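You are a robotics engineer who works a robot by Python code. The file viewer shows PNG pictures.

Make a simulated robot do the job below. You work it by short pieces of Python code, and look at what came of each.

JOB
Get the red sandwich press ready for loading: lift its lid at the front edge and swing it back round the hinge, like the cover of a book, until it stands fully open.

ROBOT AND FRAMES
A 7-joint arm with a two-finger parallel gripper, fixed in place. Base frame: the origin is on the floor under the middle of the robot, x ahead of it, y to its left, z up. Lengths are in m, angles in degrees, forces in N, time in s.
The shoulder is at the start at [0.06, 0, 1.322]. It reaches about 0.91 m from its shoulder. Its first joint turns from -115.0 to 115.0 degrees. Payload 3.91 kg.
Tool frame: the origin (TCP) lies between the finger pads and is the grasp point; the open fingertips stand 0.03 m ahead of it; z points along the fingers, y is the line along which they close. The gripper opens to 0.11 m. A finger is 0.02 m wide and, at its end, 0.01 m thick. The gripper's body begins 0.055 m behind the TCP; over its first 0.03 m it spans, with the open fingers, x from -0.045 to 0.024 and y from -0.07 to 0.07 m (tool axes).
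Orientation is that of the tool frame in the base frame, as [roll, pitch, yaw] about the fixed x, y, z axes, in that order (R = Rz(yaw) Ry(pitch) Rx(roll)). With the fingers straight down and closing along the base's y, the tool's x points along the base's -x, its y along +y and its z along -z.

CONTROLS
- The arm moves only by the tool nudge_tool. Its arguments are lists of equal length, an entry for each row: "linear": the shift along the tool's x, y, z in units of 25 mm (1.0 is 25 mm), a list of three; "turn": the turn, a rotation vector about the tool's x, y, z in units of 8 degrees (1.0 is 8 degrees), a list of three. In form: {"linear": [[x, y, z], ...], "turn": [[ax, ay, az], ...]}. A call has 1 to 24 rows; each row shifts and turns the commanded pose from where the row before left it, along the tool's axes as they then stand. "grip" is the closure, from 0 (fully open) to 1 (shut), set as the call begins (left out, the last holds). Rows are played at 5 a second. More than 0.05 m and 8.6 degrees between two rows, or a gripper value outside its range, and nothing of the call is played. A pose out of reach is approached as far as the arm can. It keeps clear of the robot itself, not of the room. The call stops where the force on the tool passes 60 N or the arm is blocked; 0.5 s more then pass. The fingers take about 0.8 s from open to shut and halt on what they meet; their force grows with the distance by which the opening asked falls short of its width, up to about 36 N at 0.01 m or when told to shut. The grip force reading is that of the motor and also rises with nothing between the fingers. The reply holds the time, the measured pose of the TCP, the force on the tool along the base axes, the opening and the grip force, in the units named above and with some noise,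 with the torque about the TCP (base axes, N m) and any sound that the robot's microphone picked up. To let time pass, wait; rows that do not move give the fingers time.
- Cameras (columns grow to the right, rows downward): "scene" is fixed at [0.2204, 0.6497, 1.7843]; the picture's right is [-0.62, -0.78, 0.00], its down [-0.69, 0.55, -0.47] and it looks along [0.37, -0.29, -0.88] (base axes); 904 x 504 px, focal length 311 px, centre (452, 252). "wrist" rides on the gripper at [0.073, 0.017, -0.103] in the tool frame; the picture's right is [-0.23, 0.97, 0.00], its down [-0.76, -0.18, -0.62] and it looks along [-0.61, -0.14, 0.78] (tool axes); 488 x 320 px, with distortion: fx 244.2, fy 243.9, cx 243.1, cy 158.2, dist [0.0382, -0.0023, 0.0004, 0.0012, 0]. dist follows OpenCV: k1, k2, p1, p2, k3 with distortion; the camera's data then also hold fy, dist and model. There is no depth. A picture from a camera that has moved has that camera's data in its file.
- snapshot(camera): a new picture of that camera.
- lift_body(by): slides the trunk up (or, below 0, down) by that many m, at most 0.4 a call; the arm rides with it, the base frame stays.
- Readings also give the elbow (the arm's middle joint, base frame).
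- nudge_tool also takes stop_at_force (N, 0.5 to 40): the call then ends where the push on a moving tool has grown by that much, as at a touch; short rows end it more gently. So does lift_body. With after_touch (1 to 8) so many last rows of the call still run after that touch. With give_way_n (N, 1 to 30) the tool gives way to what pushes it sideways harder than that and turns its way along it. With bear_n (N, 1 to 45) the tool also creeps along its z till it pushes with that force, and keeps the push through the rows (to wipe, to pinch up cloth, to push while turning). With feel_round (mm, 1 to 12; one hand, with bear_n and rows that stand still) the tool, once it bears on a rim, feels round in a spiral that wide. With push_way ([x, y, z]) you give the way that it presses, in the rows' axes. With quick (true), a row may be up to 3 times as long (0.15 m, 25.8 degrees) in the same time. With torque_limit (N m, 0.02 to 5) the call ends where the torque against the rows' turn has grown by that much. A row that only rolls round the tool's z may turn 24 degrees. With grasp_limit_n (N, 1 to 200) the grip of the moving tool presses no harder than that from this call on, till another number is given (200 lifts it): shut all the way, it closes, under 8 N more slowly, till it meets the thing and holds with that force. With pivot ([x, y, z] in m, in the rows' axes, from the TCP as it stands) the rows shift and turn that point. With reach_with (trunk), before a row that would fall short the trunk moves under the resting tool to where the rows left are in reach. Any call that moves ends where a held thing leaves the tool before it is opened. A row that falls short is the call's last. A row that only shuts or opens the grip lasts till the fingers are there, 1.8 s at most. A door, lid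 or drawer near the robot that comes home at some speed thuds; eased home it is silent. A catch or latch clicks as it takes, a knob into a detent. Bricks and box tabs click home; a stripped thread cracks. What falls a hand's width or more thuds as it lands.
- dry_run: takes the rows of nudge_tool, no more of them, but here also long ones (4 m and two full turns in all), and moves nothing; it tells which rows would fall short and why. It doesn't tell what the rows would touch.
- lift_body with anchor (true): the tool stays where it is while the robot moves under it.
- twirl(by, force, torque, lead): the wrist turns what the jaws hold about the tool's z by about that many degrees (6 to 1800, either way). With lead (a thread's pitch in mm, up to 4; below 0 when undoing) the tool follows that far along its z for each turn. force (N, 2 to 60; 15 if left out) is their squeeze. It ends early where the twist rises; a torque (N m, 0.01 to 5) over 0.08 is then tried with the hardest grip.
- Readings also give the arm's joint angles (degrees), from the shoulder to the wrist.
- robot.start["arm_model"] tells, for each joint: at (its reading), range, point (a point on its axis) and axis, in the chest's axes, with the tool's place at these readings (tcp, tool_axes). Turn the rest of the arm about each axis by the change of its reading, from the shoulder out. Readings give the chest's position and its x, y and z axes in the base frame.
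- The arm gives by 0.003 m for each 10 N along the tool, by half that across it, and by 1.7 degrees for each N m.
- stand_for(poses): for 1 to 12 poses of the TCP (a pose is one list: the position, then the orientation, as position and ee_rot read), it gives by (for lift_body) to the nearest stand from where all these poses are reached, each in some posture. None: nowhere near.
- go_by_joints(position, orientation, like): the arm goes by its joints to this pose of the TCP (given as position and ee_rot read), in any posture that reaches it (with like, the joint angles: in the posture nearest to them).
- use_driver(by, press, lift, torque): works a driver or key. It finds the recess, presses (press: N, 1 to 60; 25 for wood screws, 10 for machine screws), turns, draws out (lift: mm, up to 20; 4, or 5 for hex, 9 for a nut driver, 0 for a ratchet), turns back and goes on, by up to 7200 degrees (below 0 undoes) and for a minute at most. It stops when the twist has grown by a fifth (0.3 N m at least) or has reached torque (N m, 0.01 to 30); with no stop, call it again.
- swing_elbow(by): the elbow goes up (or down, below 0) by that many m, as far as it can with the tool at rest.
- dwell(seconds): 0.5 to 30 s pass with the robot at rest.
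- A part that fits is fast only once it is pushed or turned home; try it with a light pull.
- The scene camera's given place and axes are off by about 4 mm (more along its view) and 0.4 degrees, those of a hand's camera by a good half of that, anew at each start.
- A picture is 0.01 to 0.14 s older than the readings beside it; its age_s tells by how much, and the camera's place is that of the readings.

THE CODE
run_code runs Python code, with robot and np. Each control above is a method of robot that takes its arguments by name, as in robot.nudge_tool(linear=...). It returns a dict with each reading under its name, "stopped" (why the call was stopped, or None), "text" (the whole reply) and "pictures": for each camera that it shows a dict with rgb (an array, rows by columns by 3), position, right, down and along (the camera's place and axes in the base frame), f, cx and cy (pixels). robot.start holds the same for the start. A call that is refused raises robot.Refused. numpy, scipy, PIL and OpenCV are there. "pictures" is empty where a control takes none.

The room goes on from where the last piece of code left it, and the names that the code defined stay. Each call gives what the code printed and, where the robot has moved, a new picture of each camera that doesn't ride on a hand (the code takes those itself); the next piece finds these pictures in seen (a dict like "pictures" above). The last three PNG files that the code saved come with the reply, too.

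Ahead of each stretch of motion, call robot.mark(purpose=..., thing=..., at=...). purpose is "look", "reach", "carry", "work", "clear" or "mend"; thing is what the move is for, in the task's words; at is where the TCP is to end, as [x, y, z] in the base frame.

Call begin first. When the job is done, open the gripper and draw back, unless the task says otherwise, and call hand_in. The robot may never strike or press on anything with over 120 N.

Request:
begin()

```text
The code runs in /workdir/runs/start0.
time_s: 0.0
position: [0.4043, 0.2553, 1.4074]
ee_rot: [180.0, 0.0, 180.0]
contact_force: [-0.4, -0.1, -0.1]
ft_torque: [-0.01, -0.02, 0.01]
gripper_width: 0.1099
grip_force: 0.2
joint angles: [-53.3, 13.9, -20.7, 98.6, 5.2, 68.5, 31.1]
elbow: [0.1474, 0.0959, 1.6898]
trunk travel left (down, up): [-0.907, 0.083]
chest position: [-0.0008, 0.0003, 1.323]
chest axes: [[1.0, 0.0, -0.0001], [0.0, 1.0, -0.0001], [0.0001, 0.0001, 1.0]]
at 0 s; pictures: scene
```

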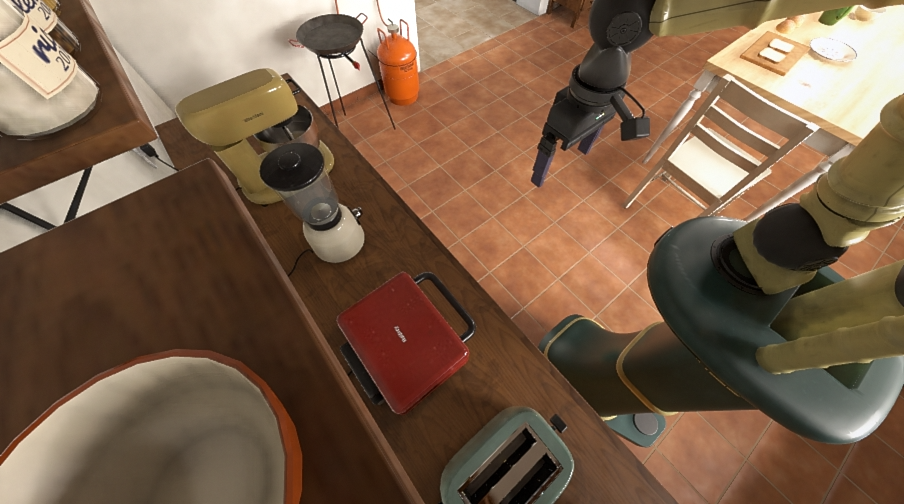

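```python
from PIL import Image
import cv2
print(robot.start.keys())
print(robot.start['arm_model'])
s=robot.start['pictures']['scene']
print({k:v for k,v in s.items() if k!='rgb'})
im=Image.fromarray(s['rgb']); im.crop((300,230,520,440)).resize((1100,1050),Image.LANCZOS).save('a.png')
w=robot.snapshot(camera='wrist')
print(w['text'])
w0=w['pictures']['wrist']
print({k:v for k,v in w0.items() if k!='rgb'})
Image.fromarray(w0['rgb']).resize((976,640),Image.LANCZOS).save('w.png')
```

```text
dict_keys(['stopped', 'text', 'time_s', 'position', 'ee_rot', 'contact_force', 'ft_torque', 'gripper_width', 'grip_force', 'joint angles', 'elbow', 'trunk travel left (down, up)', 'chest position', 'chest axes', 'pictures', 'arm_model'])
{'at': [-53.27, 13.87, -20.73, 98.6, 5.23, 68.47, 31.15], 'range': [[-112.0, 112.0], [-18.0, 155.0], [-147.0, 147.0], [2.0, 147.0], [-164.0, 164.0], [-115.0, 115.0], [-172.0, 172.0]], 'point': [[0.0598, -0.0001, -0.0998], [0.0598, -0.0001, 0.0002], [0.0765, 0.0223, 0.1134], [0.1465, 0.0939, 0.369], [0.2358, 0.1519, 0.3672], [0.4044, 0.2539, 0.2895], [0.4044, 0.2539, 0.2195]], 'axis': [[0.0001, 0.0001, -1.0], [-0.8015, 0.5981, -0.0001], [0.1433, 0.1921, 0.9709], [-0.544, 0.8348, -0.0849], [0.796, 0.4815, -0.3667], [-0.5176, 0.8556, 0.0], [0.0003, 0.0002, -1.0]], 'slides': [False, False, False, False, False, False, False], 'tcp': [0.4045, 0.2539, 0.0845], 'tool_axes': [[-1.0, -0.0004, -0.0003], [-0.0004, 1.0, 0.0002], [0.0003, 0.0002, -1.0]]}
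{'position': array([0.2204, 0.6497, 1.7843]), 'right': array([-0.6239, -0.7815,  0.    ]), 'down': array([-0.6909,  0.5515, -0.4675]), 'along': array([ 0.3654, -0.2916, -0.884 ]), 'f': 311.4, 'cx': 452.0, 'cy': 252.0, 'age_s': 0.042}
taken
{'position': array([0.3325, 0.2711, 1.5093]), 'right': array([2.259e-01, 9.741e-01, 5.000e-04]), 'down': array([ 0.7621, -0.177 ,  0.6228]), 'along': array([ 0.6069, -0.1404, -0.7823]), 'f': 244.2, 'cx': 243.1, 'cy': 158.2, 'fy': 243.9, 'dist': array([ 0.0382, -0.0023,  0.0004,  0.0012,  0.    ]), 'model': 'radial', 'age_s': 0.043}
at 0 s; pictures: a.png, w.png
```

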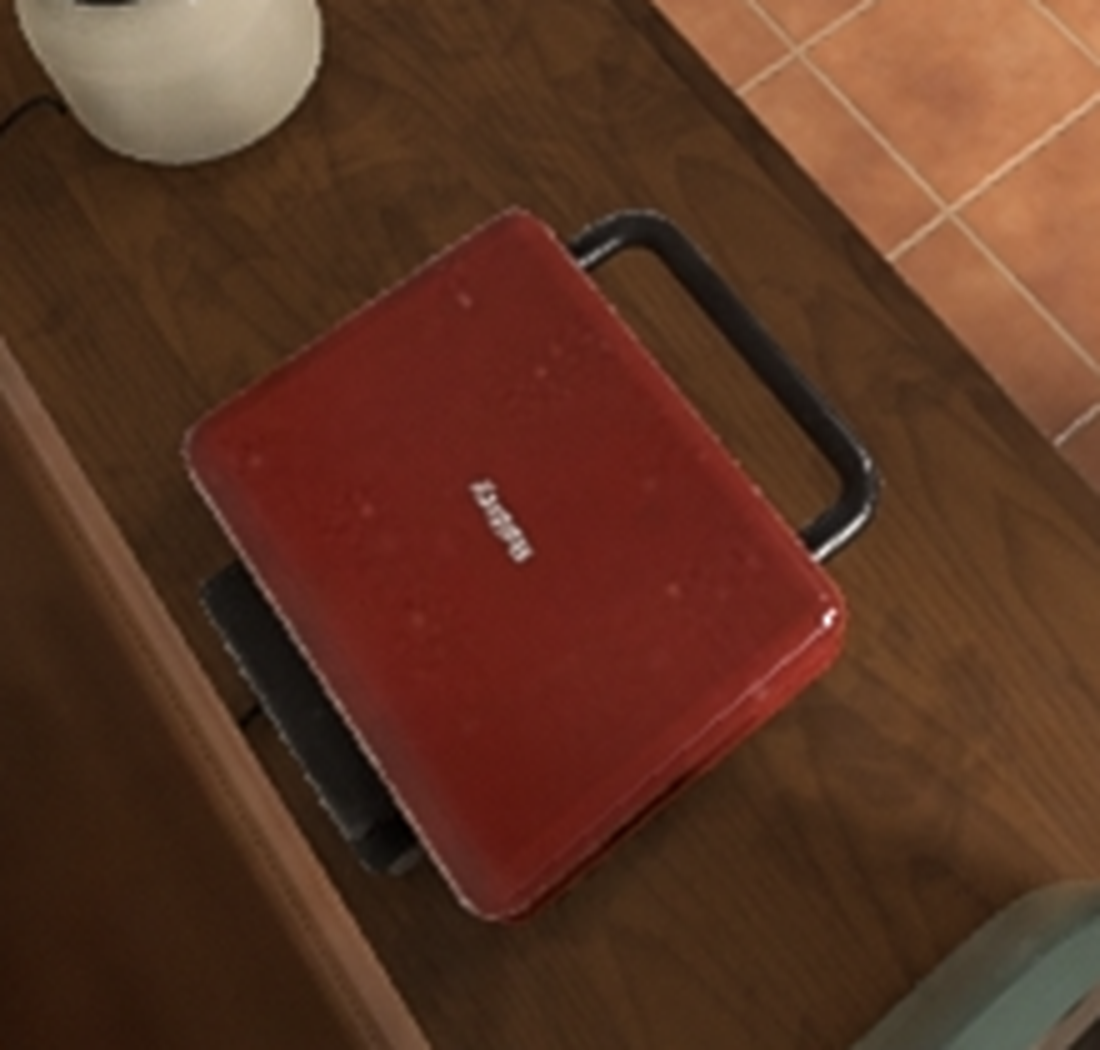

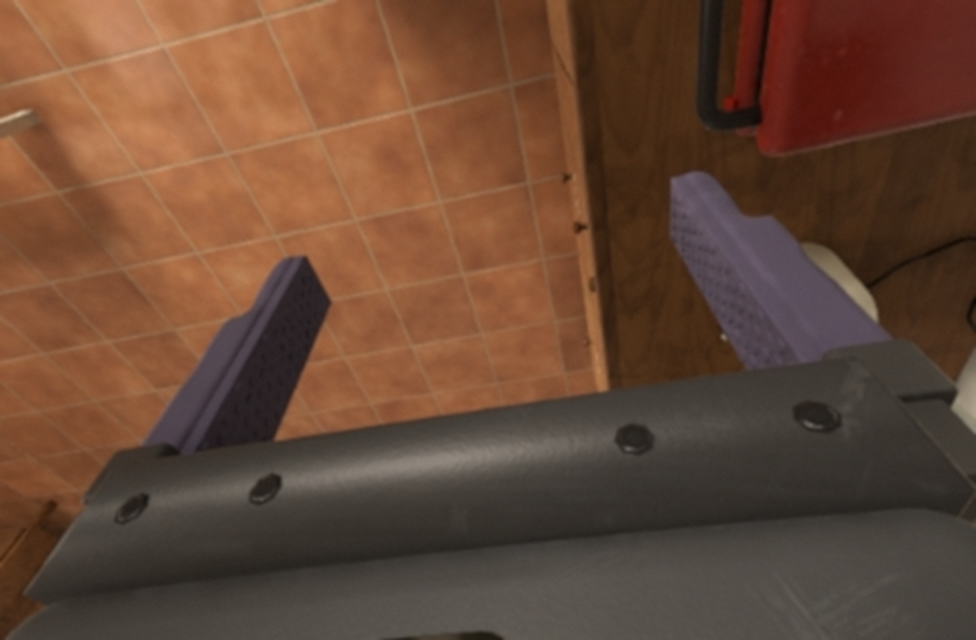

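```python
def ray(c,u,v):
    if 'dist' in c:
        K=np.array([[c['f'],0,c['cx']],[0,c['fy'],c['cy']],[0,0,1]])
        x,y=cv2.undistortPoints(np.array([[[u,v]]],float),K,np.array(c['dist']))[0,0]
    else:
        x,y=(u-c['cx'])/c['f'],(v-c['cy'])/c['f']
    d=np.array(c['along'])+x*np.array(c['right'])+y*np.array(c['down'])
    return np.array(c['position']),d/np.linalg.norm(d)
def proj(c,P):
    d=np.array(P)-c['position']; x=d@c['right']/(d@c['along']); y=d@c['down']/(d@c['along'])
    if 'dist' in c:
        k1,k2,p1,p2,k3=c['dist']; r2=x*x+y*y; k=1+k1*r2+k2*r2*r2
        x,y=x*k+2*p1*x*y+p2*(r2+2*x*x), y*k+p1*(r2+2*y*y)+2*p2*x*y
        return np.array([c['cx']+c['f']*x,c['cy']+c['fy']*y])
    return np.array([c['cx']+c['f']*x,c['cy']+c['f']*y])
def tri(*rs):
    A=np.zeros((3,3));b=np.zeros(3)
    for o,d in rs:
        M=np.eye(3)-np.outer(d,d);A+=M;b+=M@o
    P=np.linalg.solve(A,b)
    return P,[np.linalg.norm(np.cross(P-o,d)) for o,d in rs]
def onz(c,u,v,z):
    o,d=ray(c,u,v);return o+d*(z-o[2])/d[2]
np.set_printoptions(precision=4,suppress=True)
def sc(u,v): return 300+u/5-0.5,230+v/5-0.5
print(tri(ray(s,*sc(520,212)),ray(w0,383,75)))
print(tri(ray(s,*sc(645,228)),ray(w0,356,59)))
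Image.fromarray(w0['rgb']).crop((320,0,488,110)).resize((1176,770),Image.LANCZOS).save('w.png')
im.resize((1808,1008),Image.LANCZOS).save('a.png')
```

```text
(array([0.5963, 0.5287, 0.9629]), [np.float64(0.00012253843340436624), np.float64(0.00012253843340444091)])
(array([0.5513, 0.4748, 0.9468]), [np.float64(0.001435740481866467), np.float64(0.0014357404818664777)])
at 0 s; pictures: w.png, a.png
```

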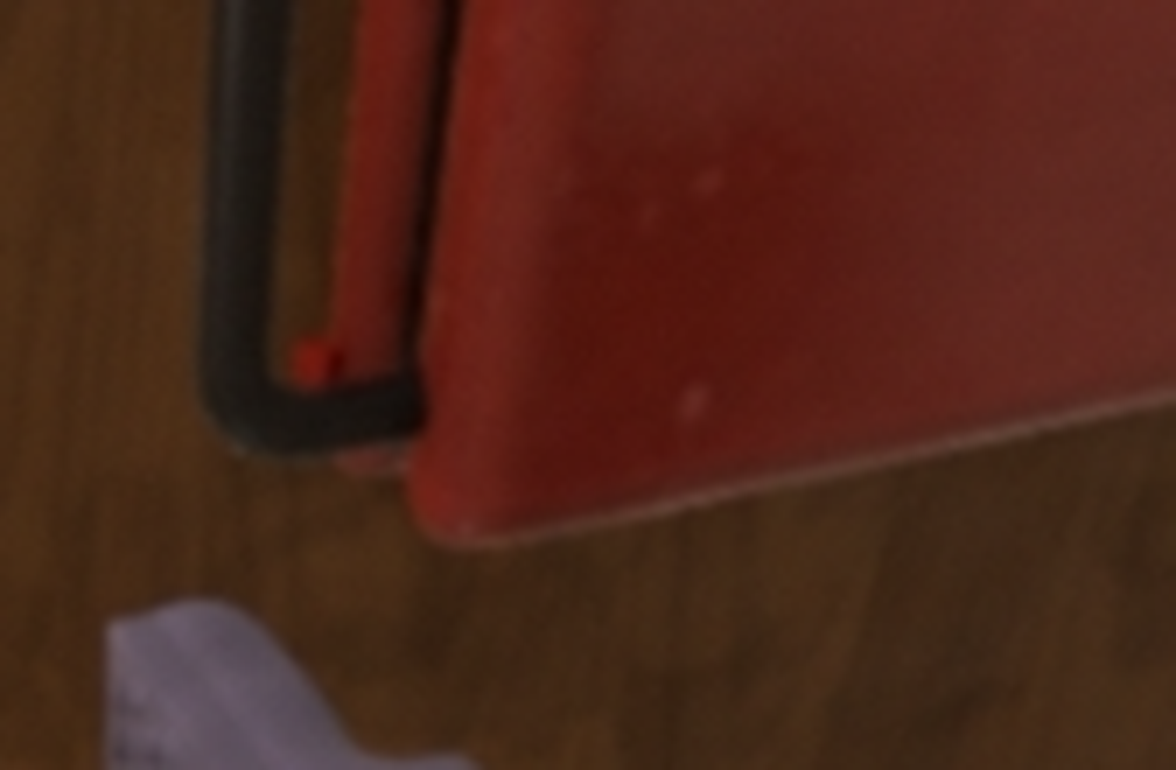

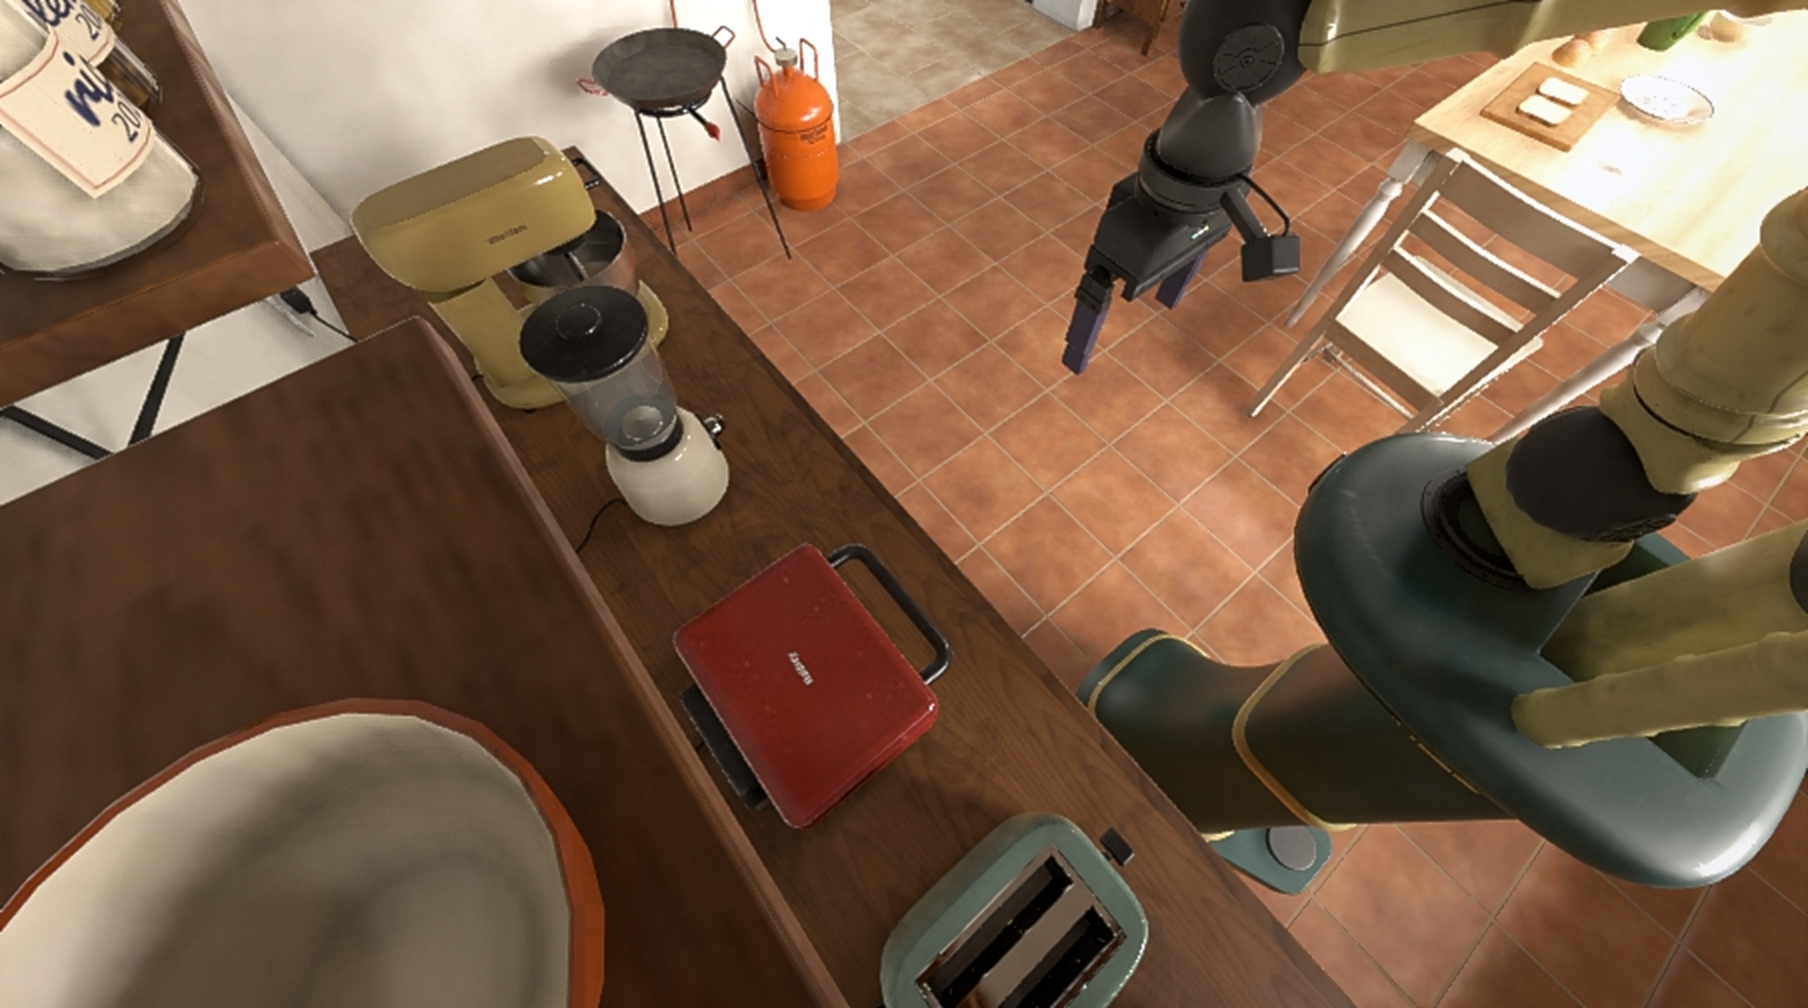

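```python
def wc(u,v): return 320+u/7-0.5,v/7-0.5
print('spot1',tri(ray(s,*sc(464,298)),ray(w0,*wc(694,402))))
print('spot2',tri(ray(s,*sc(541,373)),ray(w0,*wc(709,181))))
print('hc',tri(ray(s,*sc(645,228)),ray(w0,*wc(252,410))))
for n,p,z in [('h1',(690,275),.95),('h2',(835,440),.95),('hc1',(645,228),.95),('hc2',(860,495),.95),('hr1',(578,255),.95),('hr2',(812,548),.95),('c1',(520,208),.965),('c2',(845,612),.965),('c3',(480,918),.965),('c4',(183,452),.965),('hinge1',(222,582),.94),('hinge2',(385,850),.94)]:
    print(n,onz(s,*sc(*p),z))
for p in [(300,80),(400,200),(540,350),(676,500)]:
    print('counter edge',onz(s,*p,.88), onz(s,*p,.86))
for p in [(285,0),(295,100),(304,190)]:
    print('counter edge w',onz(w0,*p,.88), onz(w0,*p,.86))
for z in [1.4,1.45,1.5,1.55,1.6]:
    print('shelf',z,onz(s,210,159,z),onz(s,424,502,z),onz(s,155,134,z),onz(s,96,0,z))
```

```text
spot1 (array([0.5653, 0.5846, 0.9806]), [np.float64(0.0004243422088118202), np.float64(0.0004243422088116546)])
spot2 (array([0.5044, 0.576 , 0.98  ]), [np.float64(0.0009137615417512428), np.float64(0.0009137615417511004)])
hc (array([0.5509, 0.4745, 0.9448]), [np.float64(0.0003620247926076058), np.float64(0.00036202479260761915)])
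h1 [0.5087 0.4729 0.95  ]
h2 [0.3826 0.4697 0.95  ]
hc1 [0.5485 0.4756 0.95  ]
hc2 [0.3512 0.4784 0.95  ]
hr1 [0.559 0.516 0.95 ]
hr2 [0.3456 0.5164 0.95  ]
c1 [0.5976 0.5276 0.965 ]
c2 [0.3081 0.526  0.965 ]
c3 [0.3086 0.7483 0.965 ]
c4 [0.5918 0.749  0.965 ]
hinge1 [0.5282 0.77   0.94  ]
hinge2 [0.3651 0.7712 0.94  ]
counter edge [1.74   0.3394 0.88  ] [1.7736 0.3325 0.86  ]
counter edge [0.8768 0.3656 0.88  ] [0.8913 0.3593 0.86  ]
counter edge [0.1955 0.3525 0.88  ] [0.195  0.3459 0.86  ]
counter edge [-0.2357  0.3513  0.88  ] [-0.2458  0.3447  0.86  ]
counter edge w [0.4169 0.344  0.88  ] [0.4196 0.3463 0.86  ]
counter edge w [0.6529 0.344  0.88  ] [0.663  0.3463 0.86  ]
counter edge w [1.0163 0.3416 0.88  ] [1.038  0.3438 0.86  ]
shelf 1.4 [0.7659 0.7277 1.4   ] [0.1798 0.7173 1.4   ] [0.8849 0.7828 1.4   ] [1.4651 0.7679 1.4   ]
shelf 1.45 [0.6949 0.7175 1.45  ] [0.185  0.7085 1.45  ] [0.7985 0.7655 1.45  ] [1.3031 0.7525 1.45  ]
shelf 1.5 [0.6239 0.7074 1.5   ] [0.1903 0.6997 1.5   ] [0.712  0.7482 1.5   ] [1.1412 0.7371 1.5   ]
shelf 1.55 [0.553  0.6972 1.55  ] [0.1956 0.6909 1.55  ] [0.6255 0.7308 1.55  ] [0.9792 0.7218 1.55  ]
shelf 1.6 [0.482  0.6871 1.6   ] [0.2009 0.6821 1.6   ] [0.5391 0.7135 1.6   ] [0.8173 0.7064 1.6   ]
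at 0 s; pictures: none, as the robot has not moved
```

```python
from scipy.spatial.transform import Rotation as Rot, Slerp
def ony(c,u,v,y):
    o,d=ray(c,u,v);return o+d*(y-o[1])/d[1]
def onx(c,u,v,x):
    o,d=ray(c,u,v);return o+d*(x-o[0])/d[0]
print('back edge',onz(s,158,130,.87),onz(s,166,150,.87),onz(s,176,168,.87))
for yw in [.97,1.0]:
    print(yw,'bracket',ony(s,0,205,yw),ony(s,52,227,yw),ony(s,62,232,yw))
print('toaster',onz(s,520,408,1.05),onz(s,573,465,1.05),onz(s,443,480,1.05))
print('blender',onz(s,337,262,.88))
im.crop((330,330,410,420)).resize((960,1080),Image.BICUBIC).point(lambda v:min(255,int(255*(v/255)**.55))).save('a.png')
im.crop((0,80,260,280)).resize((1300,1000),Image.BICUBIC).save('b.png')
def Rt(phi,psi):
    p,q=np.radians([phi,psi])
    y=np.array([0,np.sin(p),np.cos(p)]); z=np.cos(q)*np.array([0,np.cos(p),-np.sin(p)])+np.sin(q)*np.array([1,0,0])
    return np.column_stack([np.cross(y,z),y,z])
def eul(R): return Rot.from_matrix(R).as_euler('xyz',degrees=True)
for th,phi,psi in [(3,25,0),(3,25,15),(50,25,15),(90,25,15),(100,25,20),(103,20,20),(106,15,20),(108,10,20),(113,10,20)]:
    P=[.39,.758-.288*np.cos(np.radians(th)),.93+.288*np.sin(np.radians(th))]
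    r=robot.stand_for(poses=[list(map(float,P))+list(map(float,eul(Rt(phi,psi))))])
    print(th,phi,psi,np.array(P),r['text'])
```

```text
back edge [1.8187 0.95   0.87  ] [1.6774 0.9568 0.87  ] [1.5531 0.9541 0.87  ]
0.97 bracket [0.8004 0.97   1.4413] [0.8065 0.97   1.3784] [0.8058 0.97   1.3646]
1.0 bracket [0.8547 1.     1.4091] [0.8614 1.     1.3404] [0.8606 1.     1.3253]
toaster [0.1436 0.5276 1.05  ] [0.0071 0.5167 1.05  ] [0.1471 0.7304 1.05  ]
blender [0.7974 0.6645 0.88  ]
3 25 0 [0.39   0.4704 0.9451] by: 0.0
3 25 15 [0.39   0.4704 0.9451] by: 0.0
50 25 15 [0.39   0.5729 1.1506] by: 0.0
90 25 15 [0.39  0.758 1.218] by: 0.0
100 25 20 [0.39   0.808  1.2136] by: None
103 20 20 [0.39   0.8228 1.2106] by: None
106 15 20 [0.39   0.8374 1.2068] by: None
108 10 20 [0.39   0.847  1.2039] by: None
113 10 20 [0.39   0.8705 1.1951] by: None
at 0 s; pictures: scene, a.png, b.png
```

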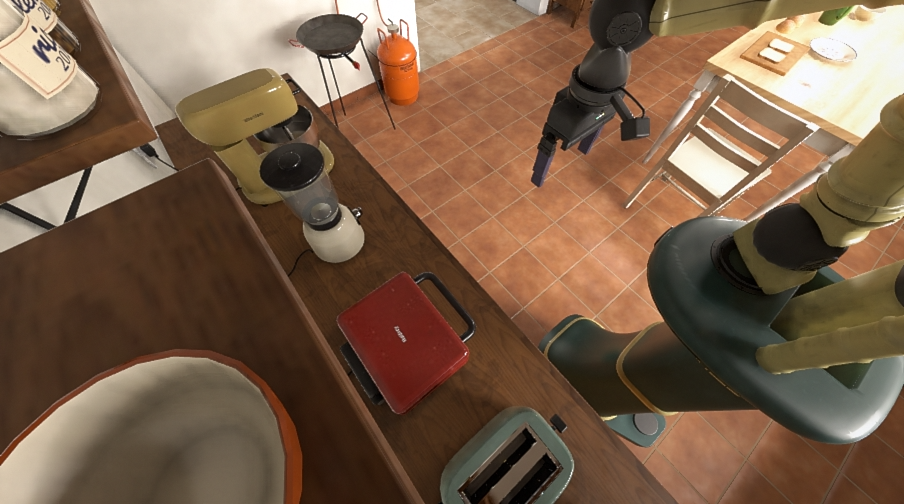

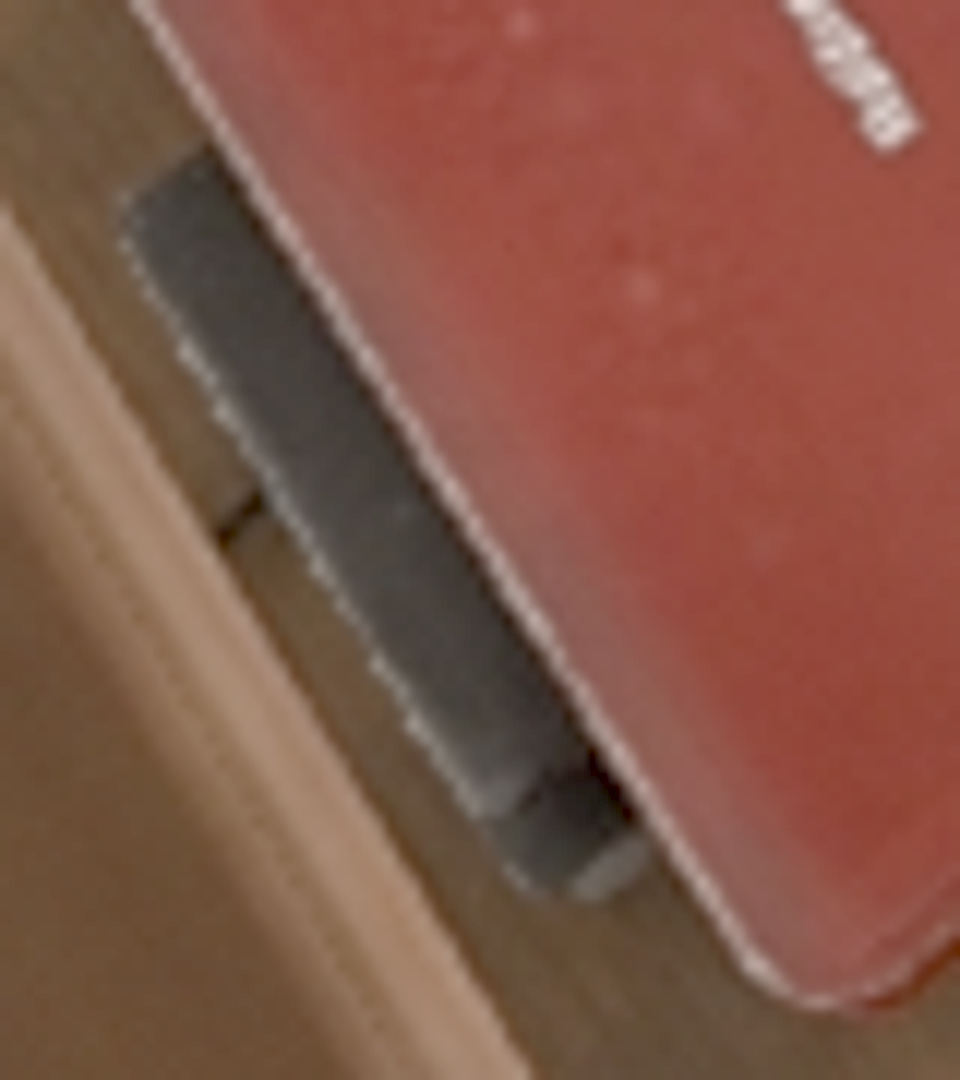

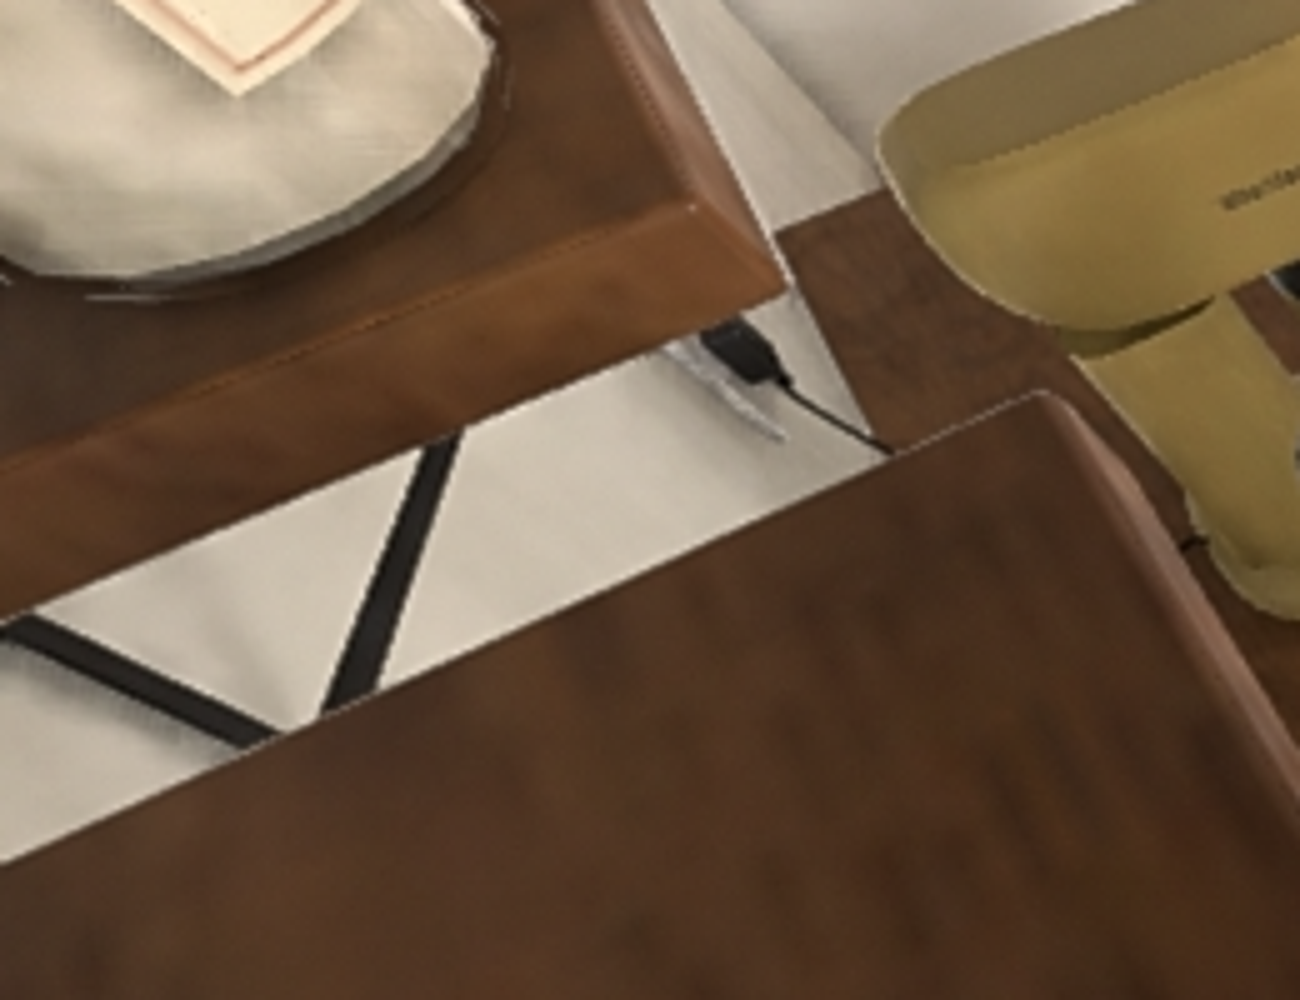

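```python
def rows(P0,R0,poses):
    L=[];T=[];P=np.array(P0,float);R=R0
    for Pn,Rn in poses:
        L.append((R.T@(np.array(Pn)-P)/.025).tolist()); T.append((np.degrees(Rot.from_matrix(R.T@Rn).as_rotvec())/8).tolist())
        P=np.array(Pn,float);R=Rn
    return dict(linear=L,turn=T)
def pose(r): return np.array(r['position']),Rot.from_euler('xyz',r['ee_rot'],degrees=True).as_matrix()
P0,R0=pose(robot.start)
def arc(th,x=.39,hy=.758,hz=.93,r=.288): return np.array([x,hy-r*np.cos(np.radians(th)),hz+r*np.sin(np.radians(th))])
for phi,psi in [(25,20),(15,20),(5,20)]:
    ps=[(np.array([.37,.38,1.0]),Rt(25,psi))]+[(arc(t),Rt(25,psi)) for t in [3,20,40,60]]+[(arc(t),Rt(phi,psi)) for t in [80,90,94,97,100,103,106,109,112]]
    r=robot.dry_run(**rows(P0,R0,ps)); print(phi,psi,r['text']); print()
```

```text
25 20 would fall short: row 12, 13, 14 (row 12: the arm is stretched; short by 0.01 m and 0.0 degrees; no clear posture reaches the last pose from here; with reach_with the robot looks for a place from which the rows are in reach)

15 20 would fall short: row 13, 14 (row 13: the arm is stretched; short by 0.014 m and 0.0 degrees; no clear posture reaches the last pose from here; with reach_with the robot looks for a place from which the rows are in reach)

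5 20 would fall short: row 13, 14 (row 13: the arm is stretched; short by 0.013 m and 0.0 degrees; no clear posture reaches the last pose from here; with reach_with the robot looks for a place from which the rows are in reach)
at 0 s; pictures: scene
```

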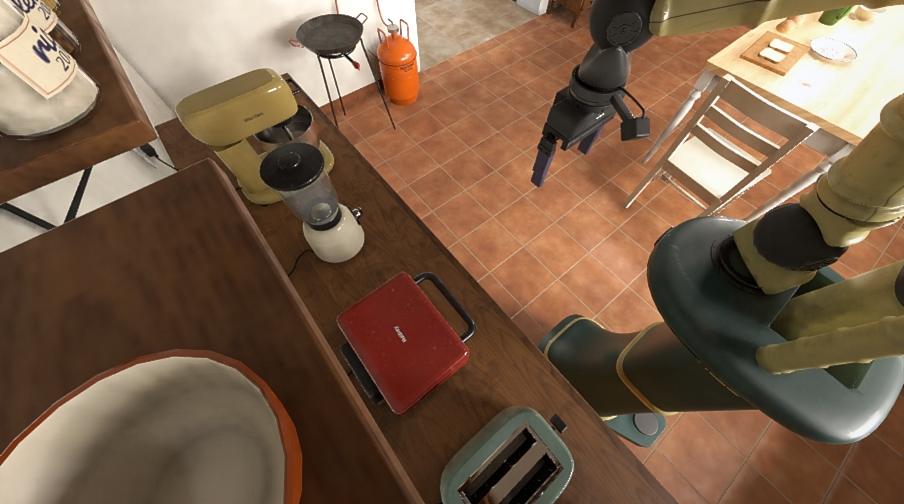

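```python
def line(Pa,Ra,Pb,Rb,n,ease=True):
    sl=Slerp([0,1],Rot.from_matrix([Ra,Rb])); out=[]
    for i in range(1,n+1):
        t=i/n; u=t*t*(3-2*t)*.8+.2*t if ease else t
        out.append((Pa+(Pb-Pa)*u, sl(min(u,1)).as_matrix()))
    return out
def show(r):
    print({k:r[k] for k in ['stopped','time_s','position','ee_rot','contact_force','ft_torque','gripper_width','grip_force','joint angles','elbow']})
def wsnap(fn='w.png'):
    c=robot.snapshot(camera='wrist')['pictures']['wrist']
    Image.fromarray(c['rgb']).resize((1464,960),Image.BICUBIC).save(fn); return c
Rg=Rt(25,17); bar=np.array([.395,.471,.947])
Ppre=bar-Rg[:,2]*.085
rw=rows(P0,R0,line(P0,R0,Ppre,Rg,14))
d=robot.dry_run(**rw); print(d['text'])
if 'fall short' not in d['text'] or 'no row' in d['text']:
    robot.mark(purpose='reach',thing='lid of the red sandwich press',at=bar.tolist())
    r=robot.nudge_tool(**rw,grip=.5); print(r['text'])
    Pc,Rc=Ppre,Rg
    w1=wsnap(); print(proj(w1,bar)*3)
```

```text
every row is in reach
time_s: 4.5
position: [0.3713, 0.3965, 0.98]
ee_rot: [113.8, 7.1, 164.4]
contact_force: [0.0, -0.4, -0.1]
ft_torque: [-0.02, 0.01, 0.02]
gripper_width: 0.0548
grip_force: 0.1
joint angles: [-36.6, 77.3, 4.7, 119.8, 151.1, 78.7, -111.1]
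elbow: [0.3699, 0.2332, 1.371]
joints allow a turn about the tool's z of: [360.0, -90.0]
trunk travel left (down, up): [-0.907, 0.083]
chest position: [-0.0009, 0.0002, 1.3216]
chest axes: [[1.0, 0.0, 0.0001], [0.0, 1.0, -0.0003], [-0.0001, 0.0003, 1.0]]
[733.1697 245.1973]
at 4 s; pictures: scene, w.png
```

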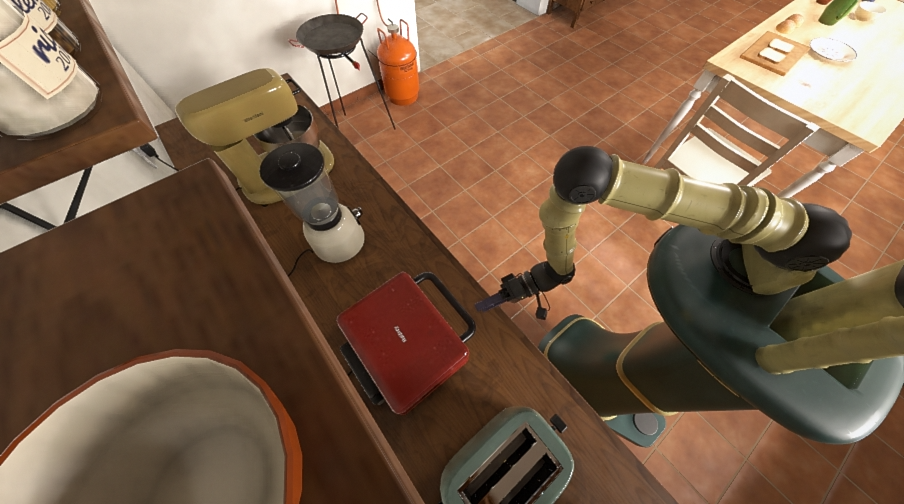

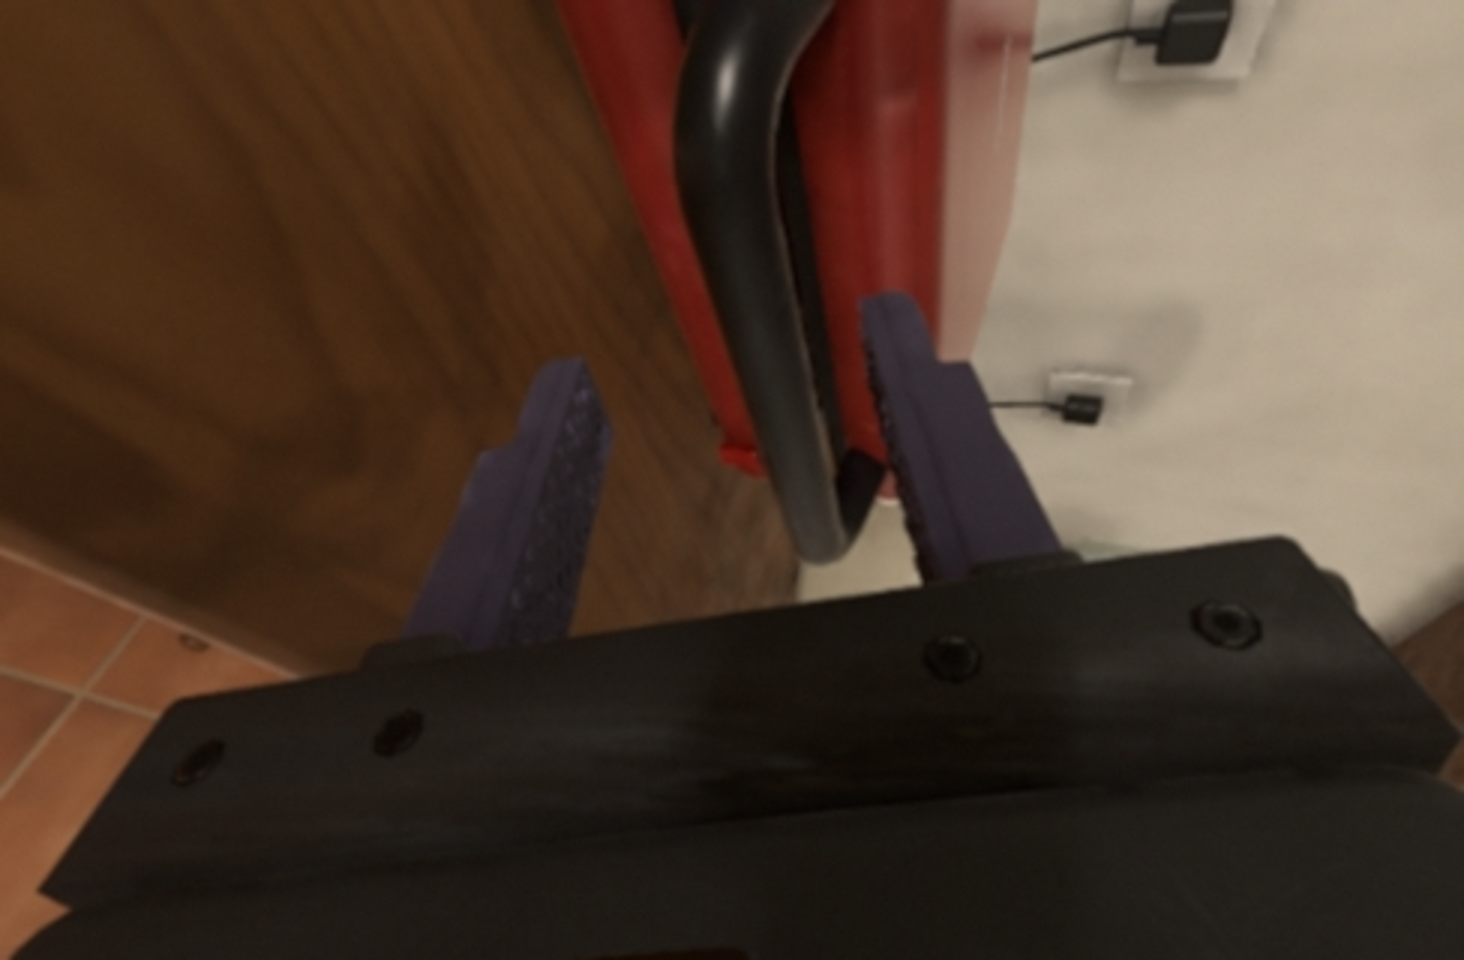

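```python
from scipy.optimize import least_squares
s1=seen['scene']
edges=[(w1,(692/3,245/3)),(w1,(784/3,245/3)),(w1,(745/3,400/3)),(w1,(815/3,400/3)),(w1,(780/3,500/3)),(w1,(836/3,500/3)),
(w0,wc(213,50)),(w0,wc(292,50)),(w0,wc(200,320)),(w0,wc(274,320)),
(s,sc(708,264)),(s,sc(677,287)),(s,sc(848,425)),(s,sc(818,450))]
def res(p):
    out=[]
    for c,uv in edges:
        o,d=ray(c,*uv); n=np.cross(d,[1,0,0]); n/=np.linalg.norm(n)
        out.append((abs(n@(np.array([0,p[0],p[1]])-o))-p[2])*(4 if c is w1 else 1))
    return out
f=least_squares(res,[.471,.947,.009]); print(f.x,f.fun)
print('far corner',tri(ray(s,*sc(645,228)),ray(w0,*wc(252,410)),ray(w1,828/3,540/3)))
print('lamp',tri(ray(w0,*wc(312,362)),ray(w1,735/3,458/3)))
print('leg root',tri(ray(s,*sc(578,255)),ray(w0,*wc(420,402)),ray(w1,868/3,462/3)))
# counter edge line
def linex(*obs):
    A=[];b=[]
    for c,uv in obs:
        o,d=ray(c,*uv); n=np.cross(d,[1,0,0]); n/=np.linalg.norm(n);A.append(n[1:]);b.append(n@o)
    return np.linalg.lstsq(np.array(A),np.array(b),rcond=None)[0]
print('counter',linex((w1,(140/3,605/3)),(w0,(295,100)),(s,(540,350))))
for n,uv in [('lid bottom',(815,250)),('lid top',(942,250)),('base bottom',(655,250)),('gap lo',(672,5)),('rear top',(1025,120))]:
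    print(n,ony(w1,uv[0]/3,uv[1]/3,.527 if n!='rear top' else .735))
for z in [.92,.93,.94,.95]:
    print(z,[onz(s,330+u/12-.5,330+v/12-.5,z) for u,v in [(120,205),(480,825),(535,890),(610,875),(565,815)]])
```

```text
[0.469  0.9503 0.0109] [ 0.0035 -0.0007  0.0003 -0.     -0.004   0.0019  0.0015 -0.0035  0.0016
 -0.0032 -0.0029  0.003  -0.001   0.0003]
far corner (array([0.5487, 0.4723, 0.9538]), [np.float64(0.0042616661521188435), np.float64(0.0011673993223693128), np.float64(0.004144410828366026)])
lamp (array([0.5596, 0.5084, 0.8962]), [np.float64(0.00213842161942974), np.float64(0.0021384216194297117)])
leg root (array([0.5555, 0.5169, 0.9602]), [np.float64(0.0009233222180137597), np.float64(0.0010640942749578545), np.float64(0.0019196833834107577)])
counter [0.344  0.8561]
lid bottom [0.4448 0.527  0.9456]
lid top [0.4413 0.527  0.989 ]
base bottom [0.4506 0.527  0.8794]
gap lo [0.3635 0.527  0.9148]
rear top [0.5312 0.735  0.9897]
0.92 [array([0.5413, 0.783 , 0.92  ]), array([0.3819, 0.7863, 0.92  ]), array([0.3642, 0.7839, 0.92  ]), array([0.3569, 0.7701, 0.92  ]), array([0.3724, 0.7714, 0.92  ])]
0.93 [array([0.5376, 0.7815, 0.93  ]), array([0.38  , 0.7848, 0.93  ]), array([0.3626, 0.7823, 0.93  ]), array([0.3553, 0.7687, 0.93  ]), array([0.3706, 0.77  , 0.93  ])]
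0.94 [array([0.5339, 0.7799, 0.94  ]), array([0.3782, 0.7832, 0.94  ]), array([0.3609, 0.7807, 0.94  ]), array([0.3537, 0.7674, 0.94  ]), array([0.3689, 0.7686, 0.94  ])]
0.95 [array([0.5302, 0.7784, 0.95  ]), array([0.3763, 0.7816, 0.95  ]), array([0.3592, 0.7792, 0.95  ]), array([0.3521, 0.766 , 0.95  ]), array([0.3671, 0.7672, 0.95  ])]
at 4 s; pictures: none, as the robot has not moved
```

```python
bar=np.array([.393,.470,.950]); off=.005
Pg=bar-Rg[:,2]*off
robot.mark(purpose='reach',thing='lid of the red sandwich press',at=Pg.tolist())
r=robot.nudge_tool(**rows(Pc,Rc,line(Pc,Rc,Pg,Rg,5))); show(r); Pc=Pg
r=robot.nudge_tool(linear=[[0,0,0]],turn=[[0,0,0]],grip=1,grasp_limit_n=14); print(r['text'])
w2=wsnap(); print(Pg)
```

```text
{'stopped': None, 'time_s': 5.9, 'position': [0.3915, 0.4648, 0.9521], 'ee_rot': [113.9, 7.0, 164.4], 'contact_force': [-0.1, 0.6, 0.0], 'ft_torque': [0.0, 0.04, -0.02], 'gripper_width': 0.0548, 'grip_force': 0.0, 'joint angles': [-40.4, 81.1, 7.1, 105.3, 154.4, 68.6, -107.5], 'elbow': [0.3529, 0.2579, 1.3488]}
time_s: 8.2
position: [0.3919, 0.4646, 0.9538]
ee_rot: [113.5, 7.1, 164.4]
contact_force: [0.3, 0.4, 4.0]
mean force: [-0.13, 0.0, 1.23]
ft_torque: [0.11, -0.18, 0.0]
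gripper_width: 0.0221
grip_force: 14.2
joint angles: [-40.3, 80.8, 7.1, 105.4, 154.3, 68.7, -107.5]
elbow: [0.3564, 0.2546, 1.3465]
joints allow a turn about the tool's z of: [360.0, -90.0]
trunk travel left (down, up): [-0.907, 0.083]
chest position: [-0.001, -0.0002, 1.3216]
chest axes: [[1.0, 0.0, 0.0001], [0.0, 1.0, 0.0001], [-0.0001, -0.0001, 1.0]]
[0.3915 0.4657 0.952 ]
at 8 s; pictures: scene, w.png
```

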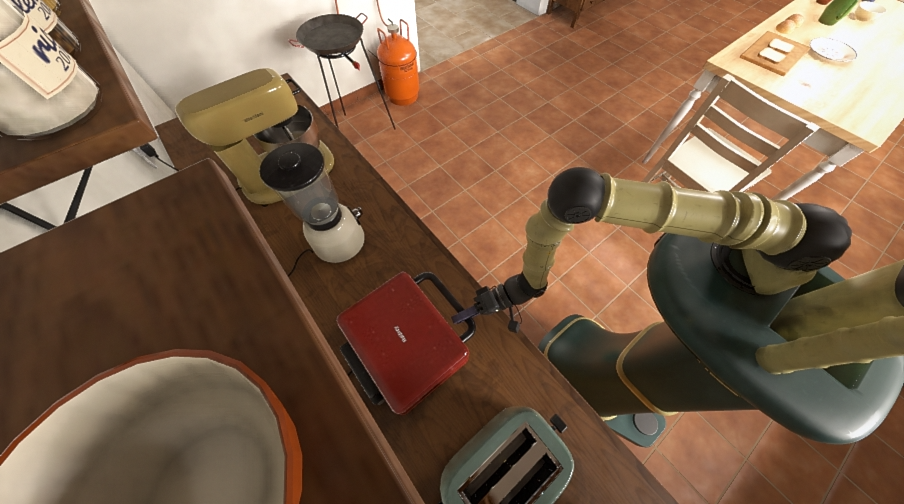

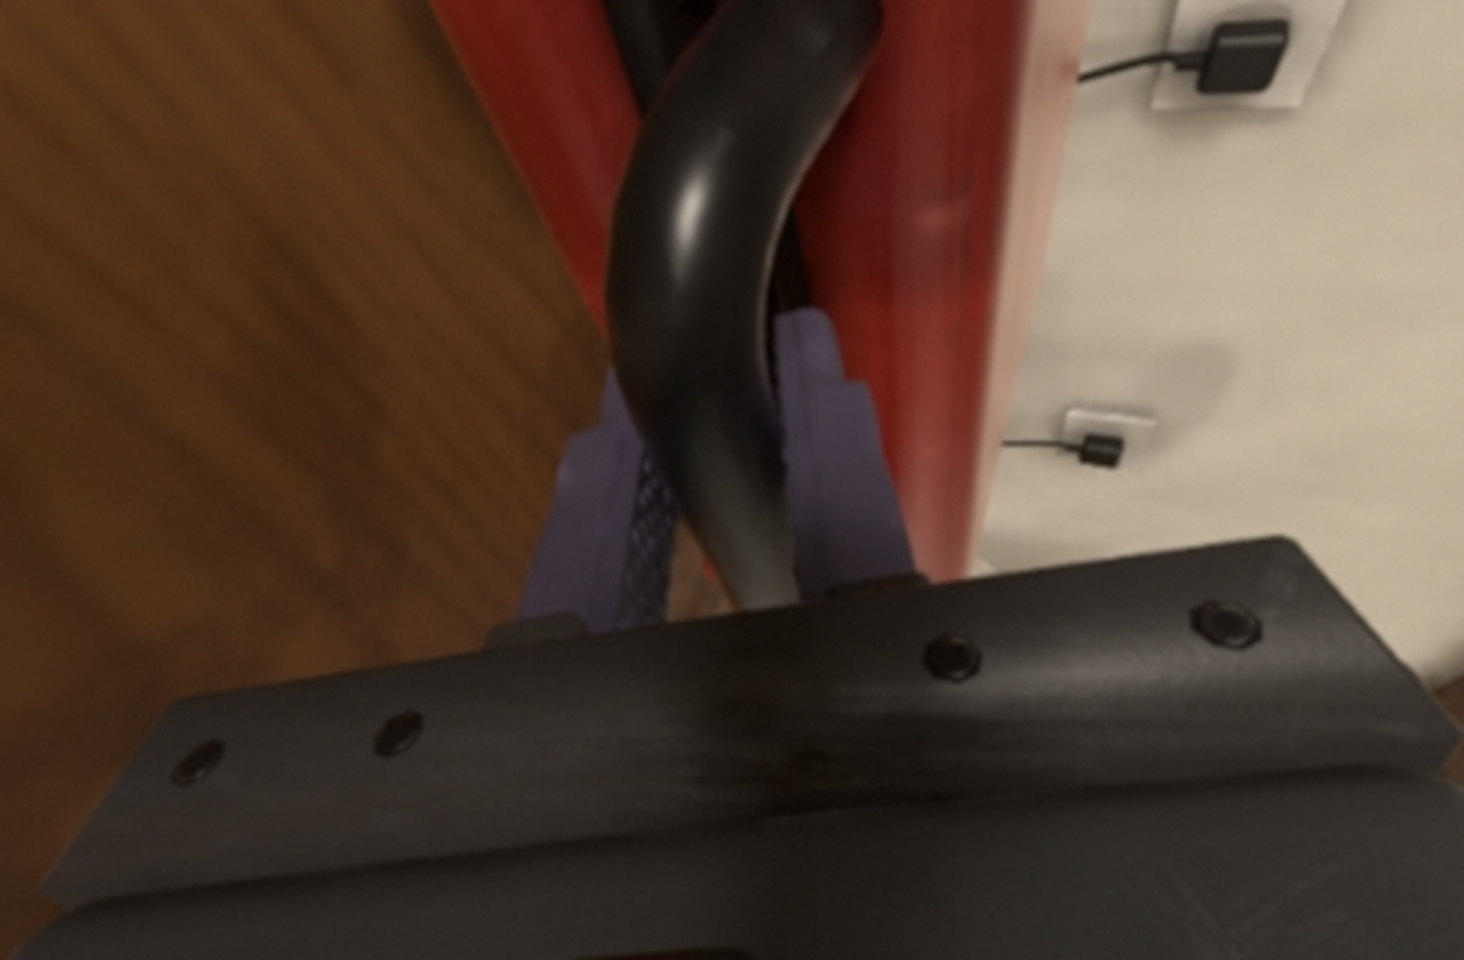

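```python
hy,hz=.768,.937; b0=np.array([.470,.953])
rad=np.hypot(hy-b0[0],b0[1]-hz); th0=np.degrees(np.arctan2(b0[1]-hz,hy-b0[0])); print(rad,th0)
def ap(th,phi=25,psi=17,dr=0):
    R=Rt(phi,psi); return arc(th,.393,hy,hz,rad+dr)-R[:,2]*off,R
def ft(r,th):
    F=np.array(r.get('mean force') or r['contact_force']); t=np.radians(th)
    print('radial(out)',F@[0,-np.cos(t),np.sin(t)],'tang',F@[0,np.sin(t),np.cos(t)],'x',F[0])
ths=th0+np.array([1,3,6,9.5,13,16.5,20,23.5,27,30,32])
ps=[ap(t) for t in ths]
robot.mark(purpose='work',thing='lid of the red sandwich press',at=ps[-1][0].tolist())
r=robot.nudge_tool(**rows(Pc,Rc,ps)); print(r['text']); Pc,Rc=ps[-1]; thc=ths[-1]; ft(r,thc); print(Pc)
w3=wsnap(); r3=r
```

```text
0.2984292210893565 3.073332511073333
time_s: 10.8
position: [0.3919, 0.5163, 1.1101]
ee_rot: [114.4, 7.2, 164.6]
contact_force: [-0.6, -4.6, -2.6]
ft_torque: [-0.1, -0.05, 0.06]
gripper_width: 0.0221
grip_force: 14.9
joint angles: [-43.1, 58.7, 10.5, 113.0, 159.5, 54.3, -103.6]
elbow: [0.3108, 0.2433, 1.4904]
joints allow a turn about the tool's z of: [290.0, -130.0]
trunk travel left (down, up): [-0.907, 0.083]
chest position: [-0.0009, -0.0002, 1.3215]
chest axes: [[1.0, 0.0, 0.0], [0.0, 1.0, 0.0001], [0.0, -0.0001, 1.0]]
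radial(out) 2.270695956522198 tang -4.771157079056792 x -0.6
[0.3915 0.5194 1.1105]
at 11 s; pictures: scene, w.png
```

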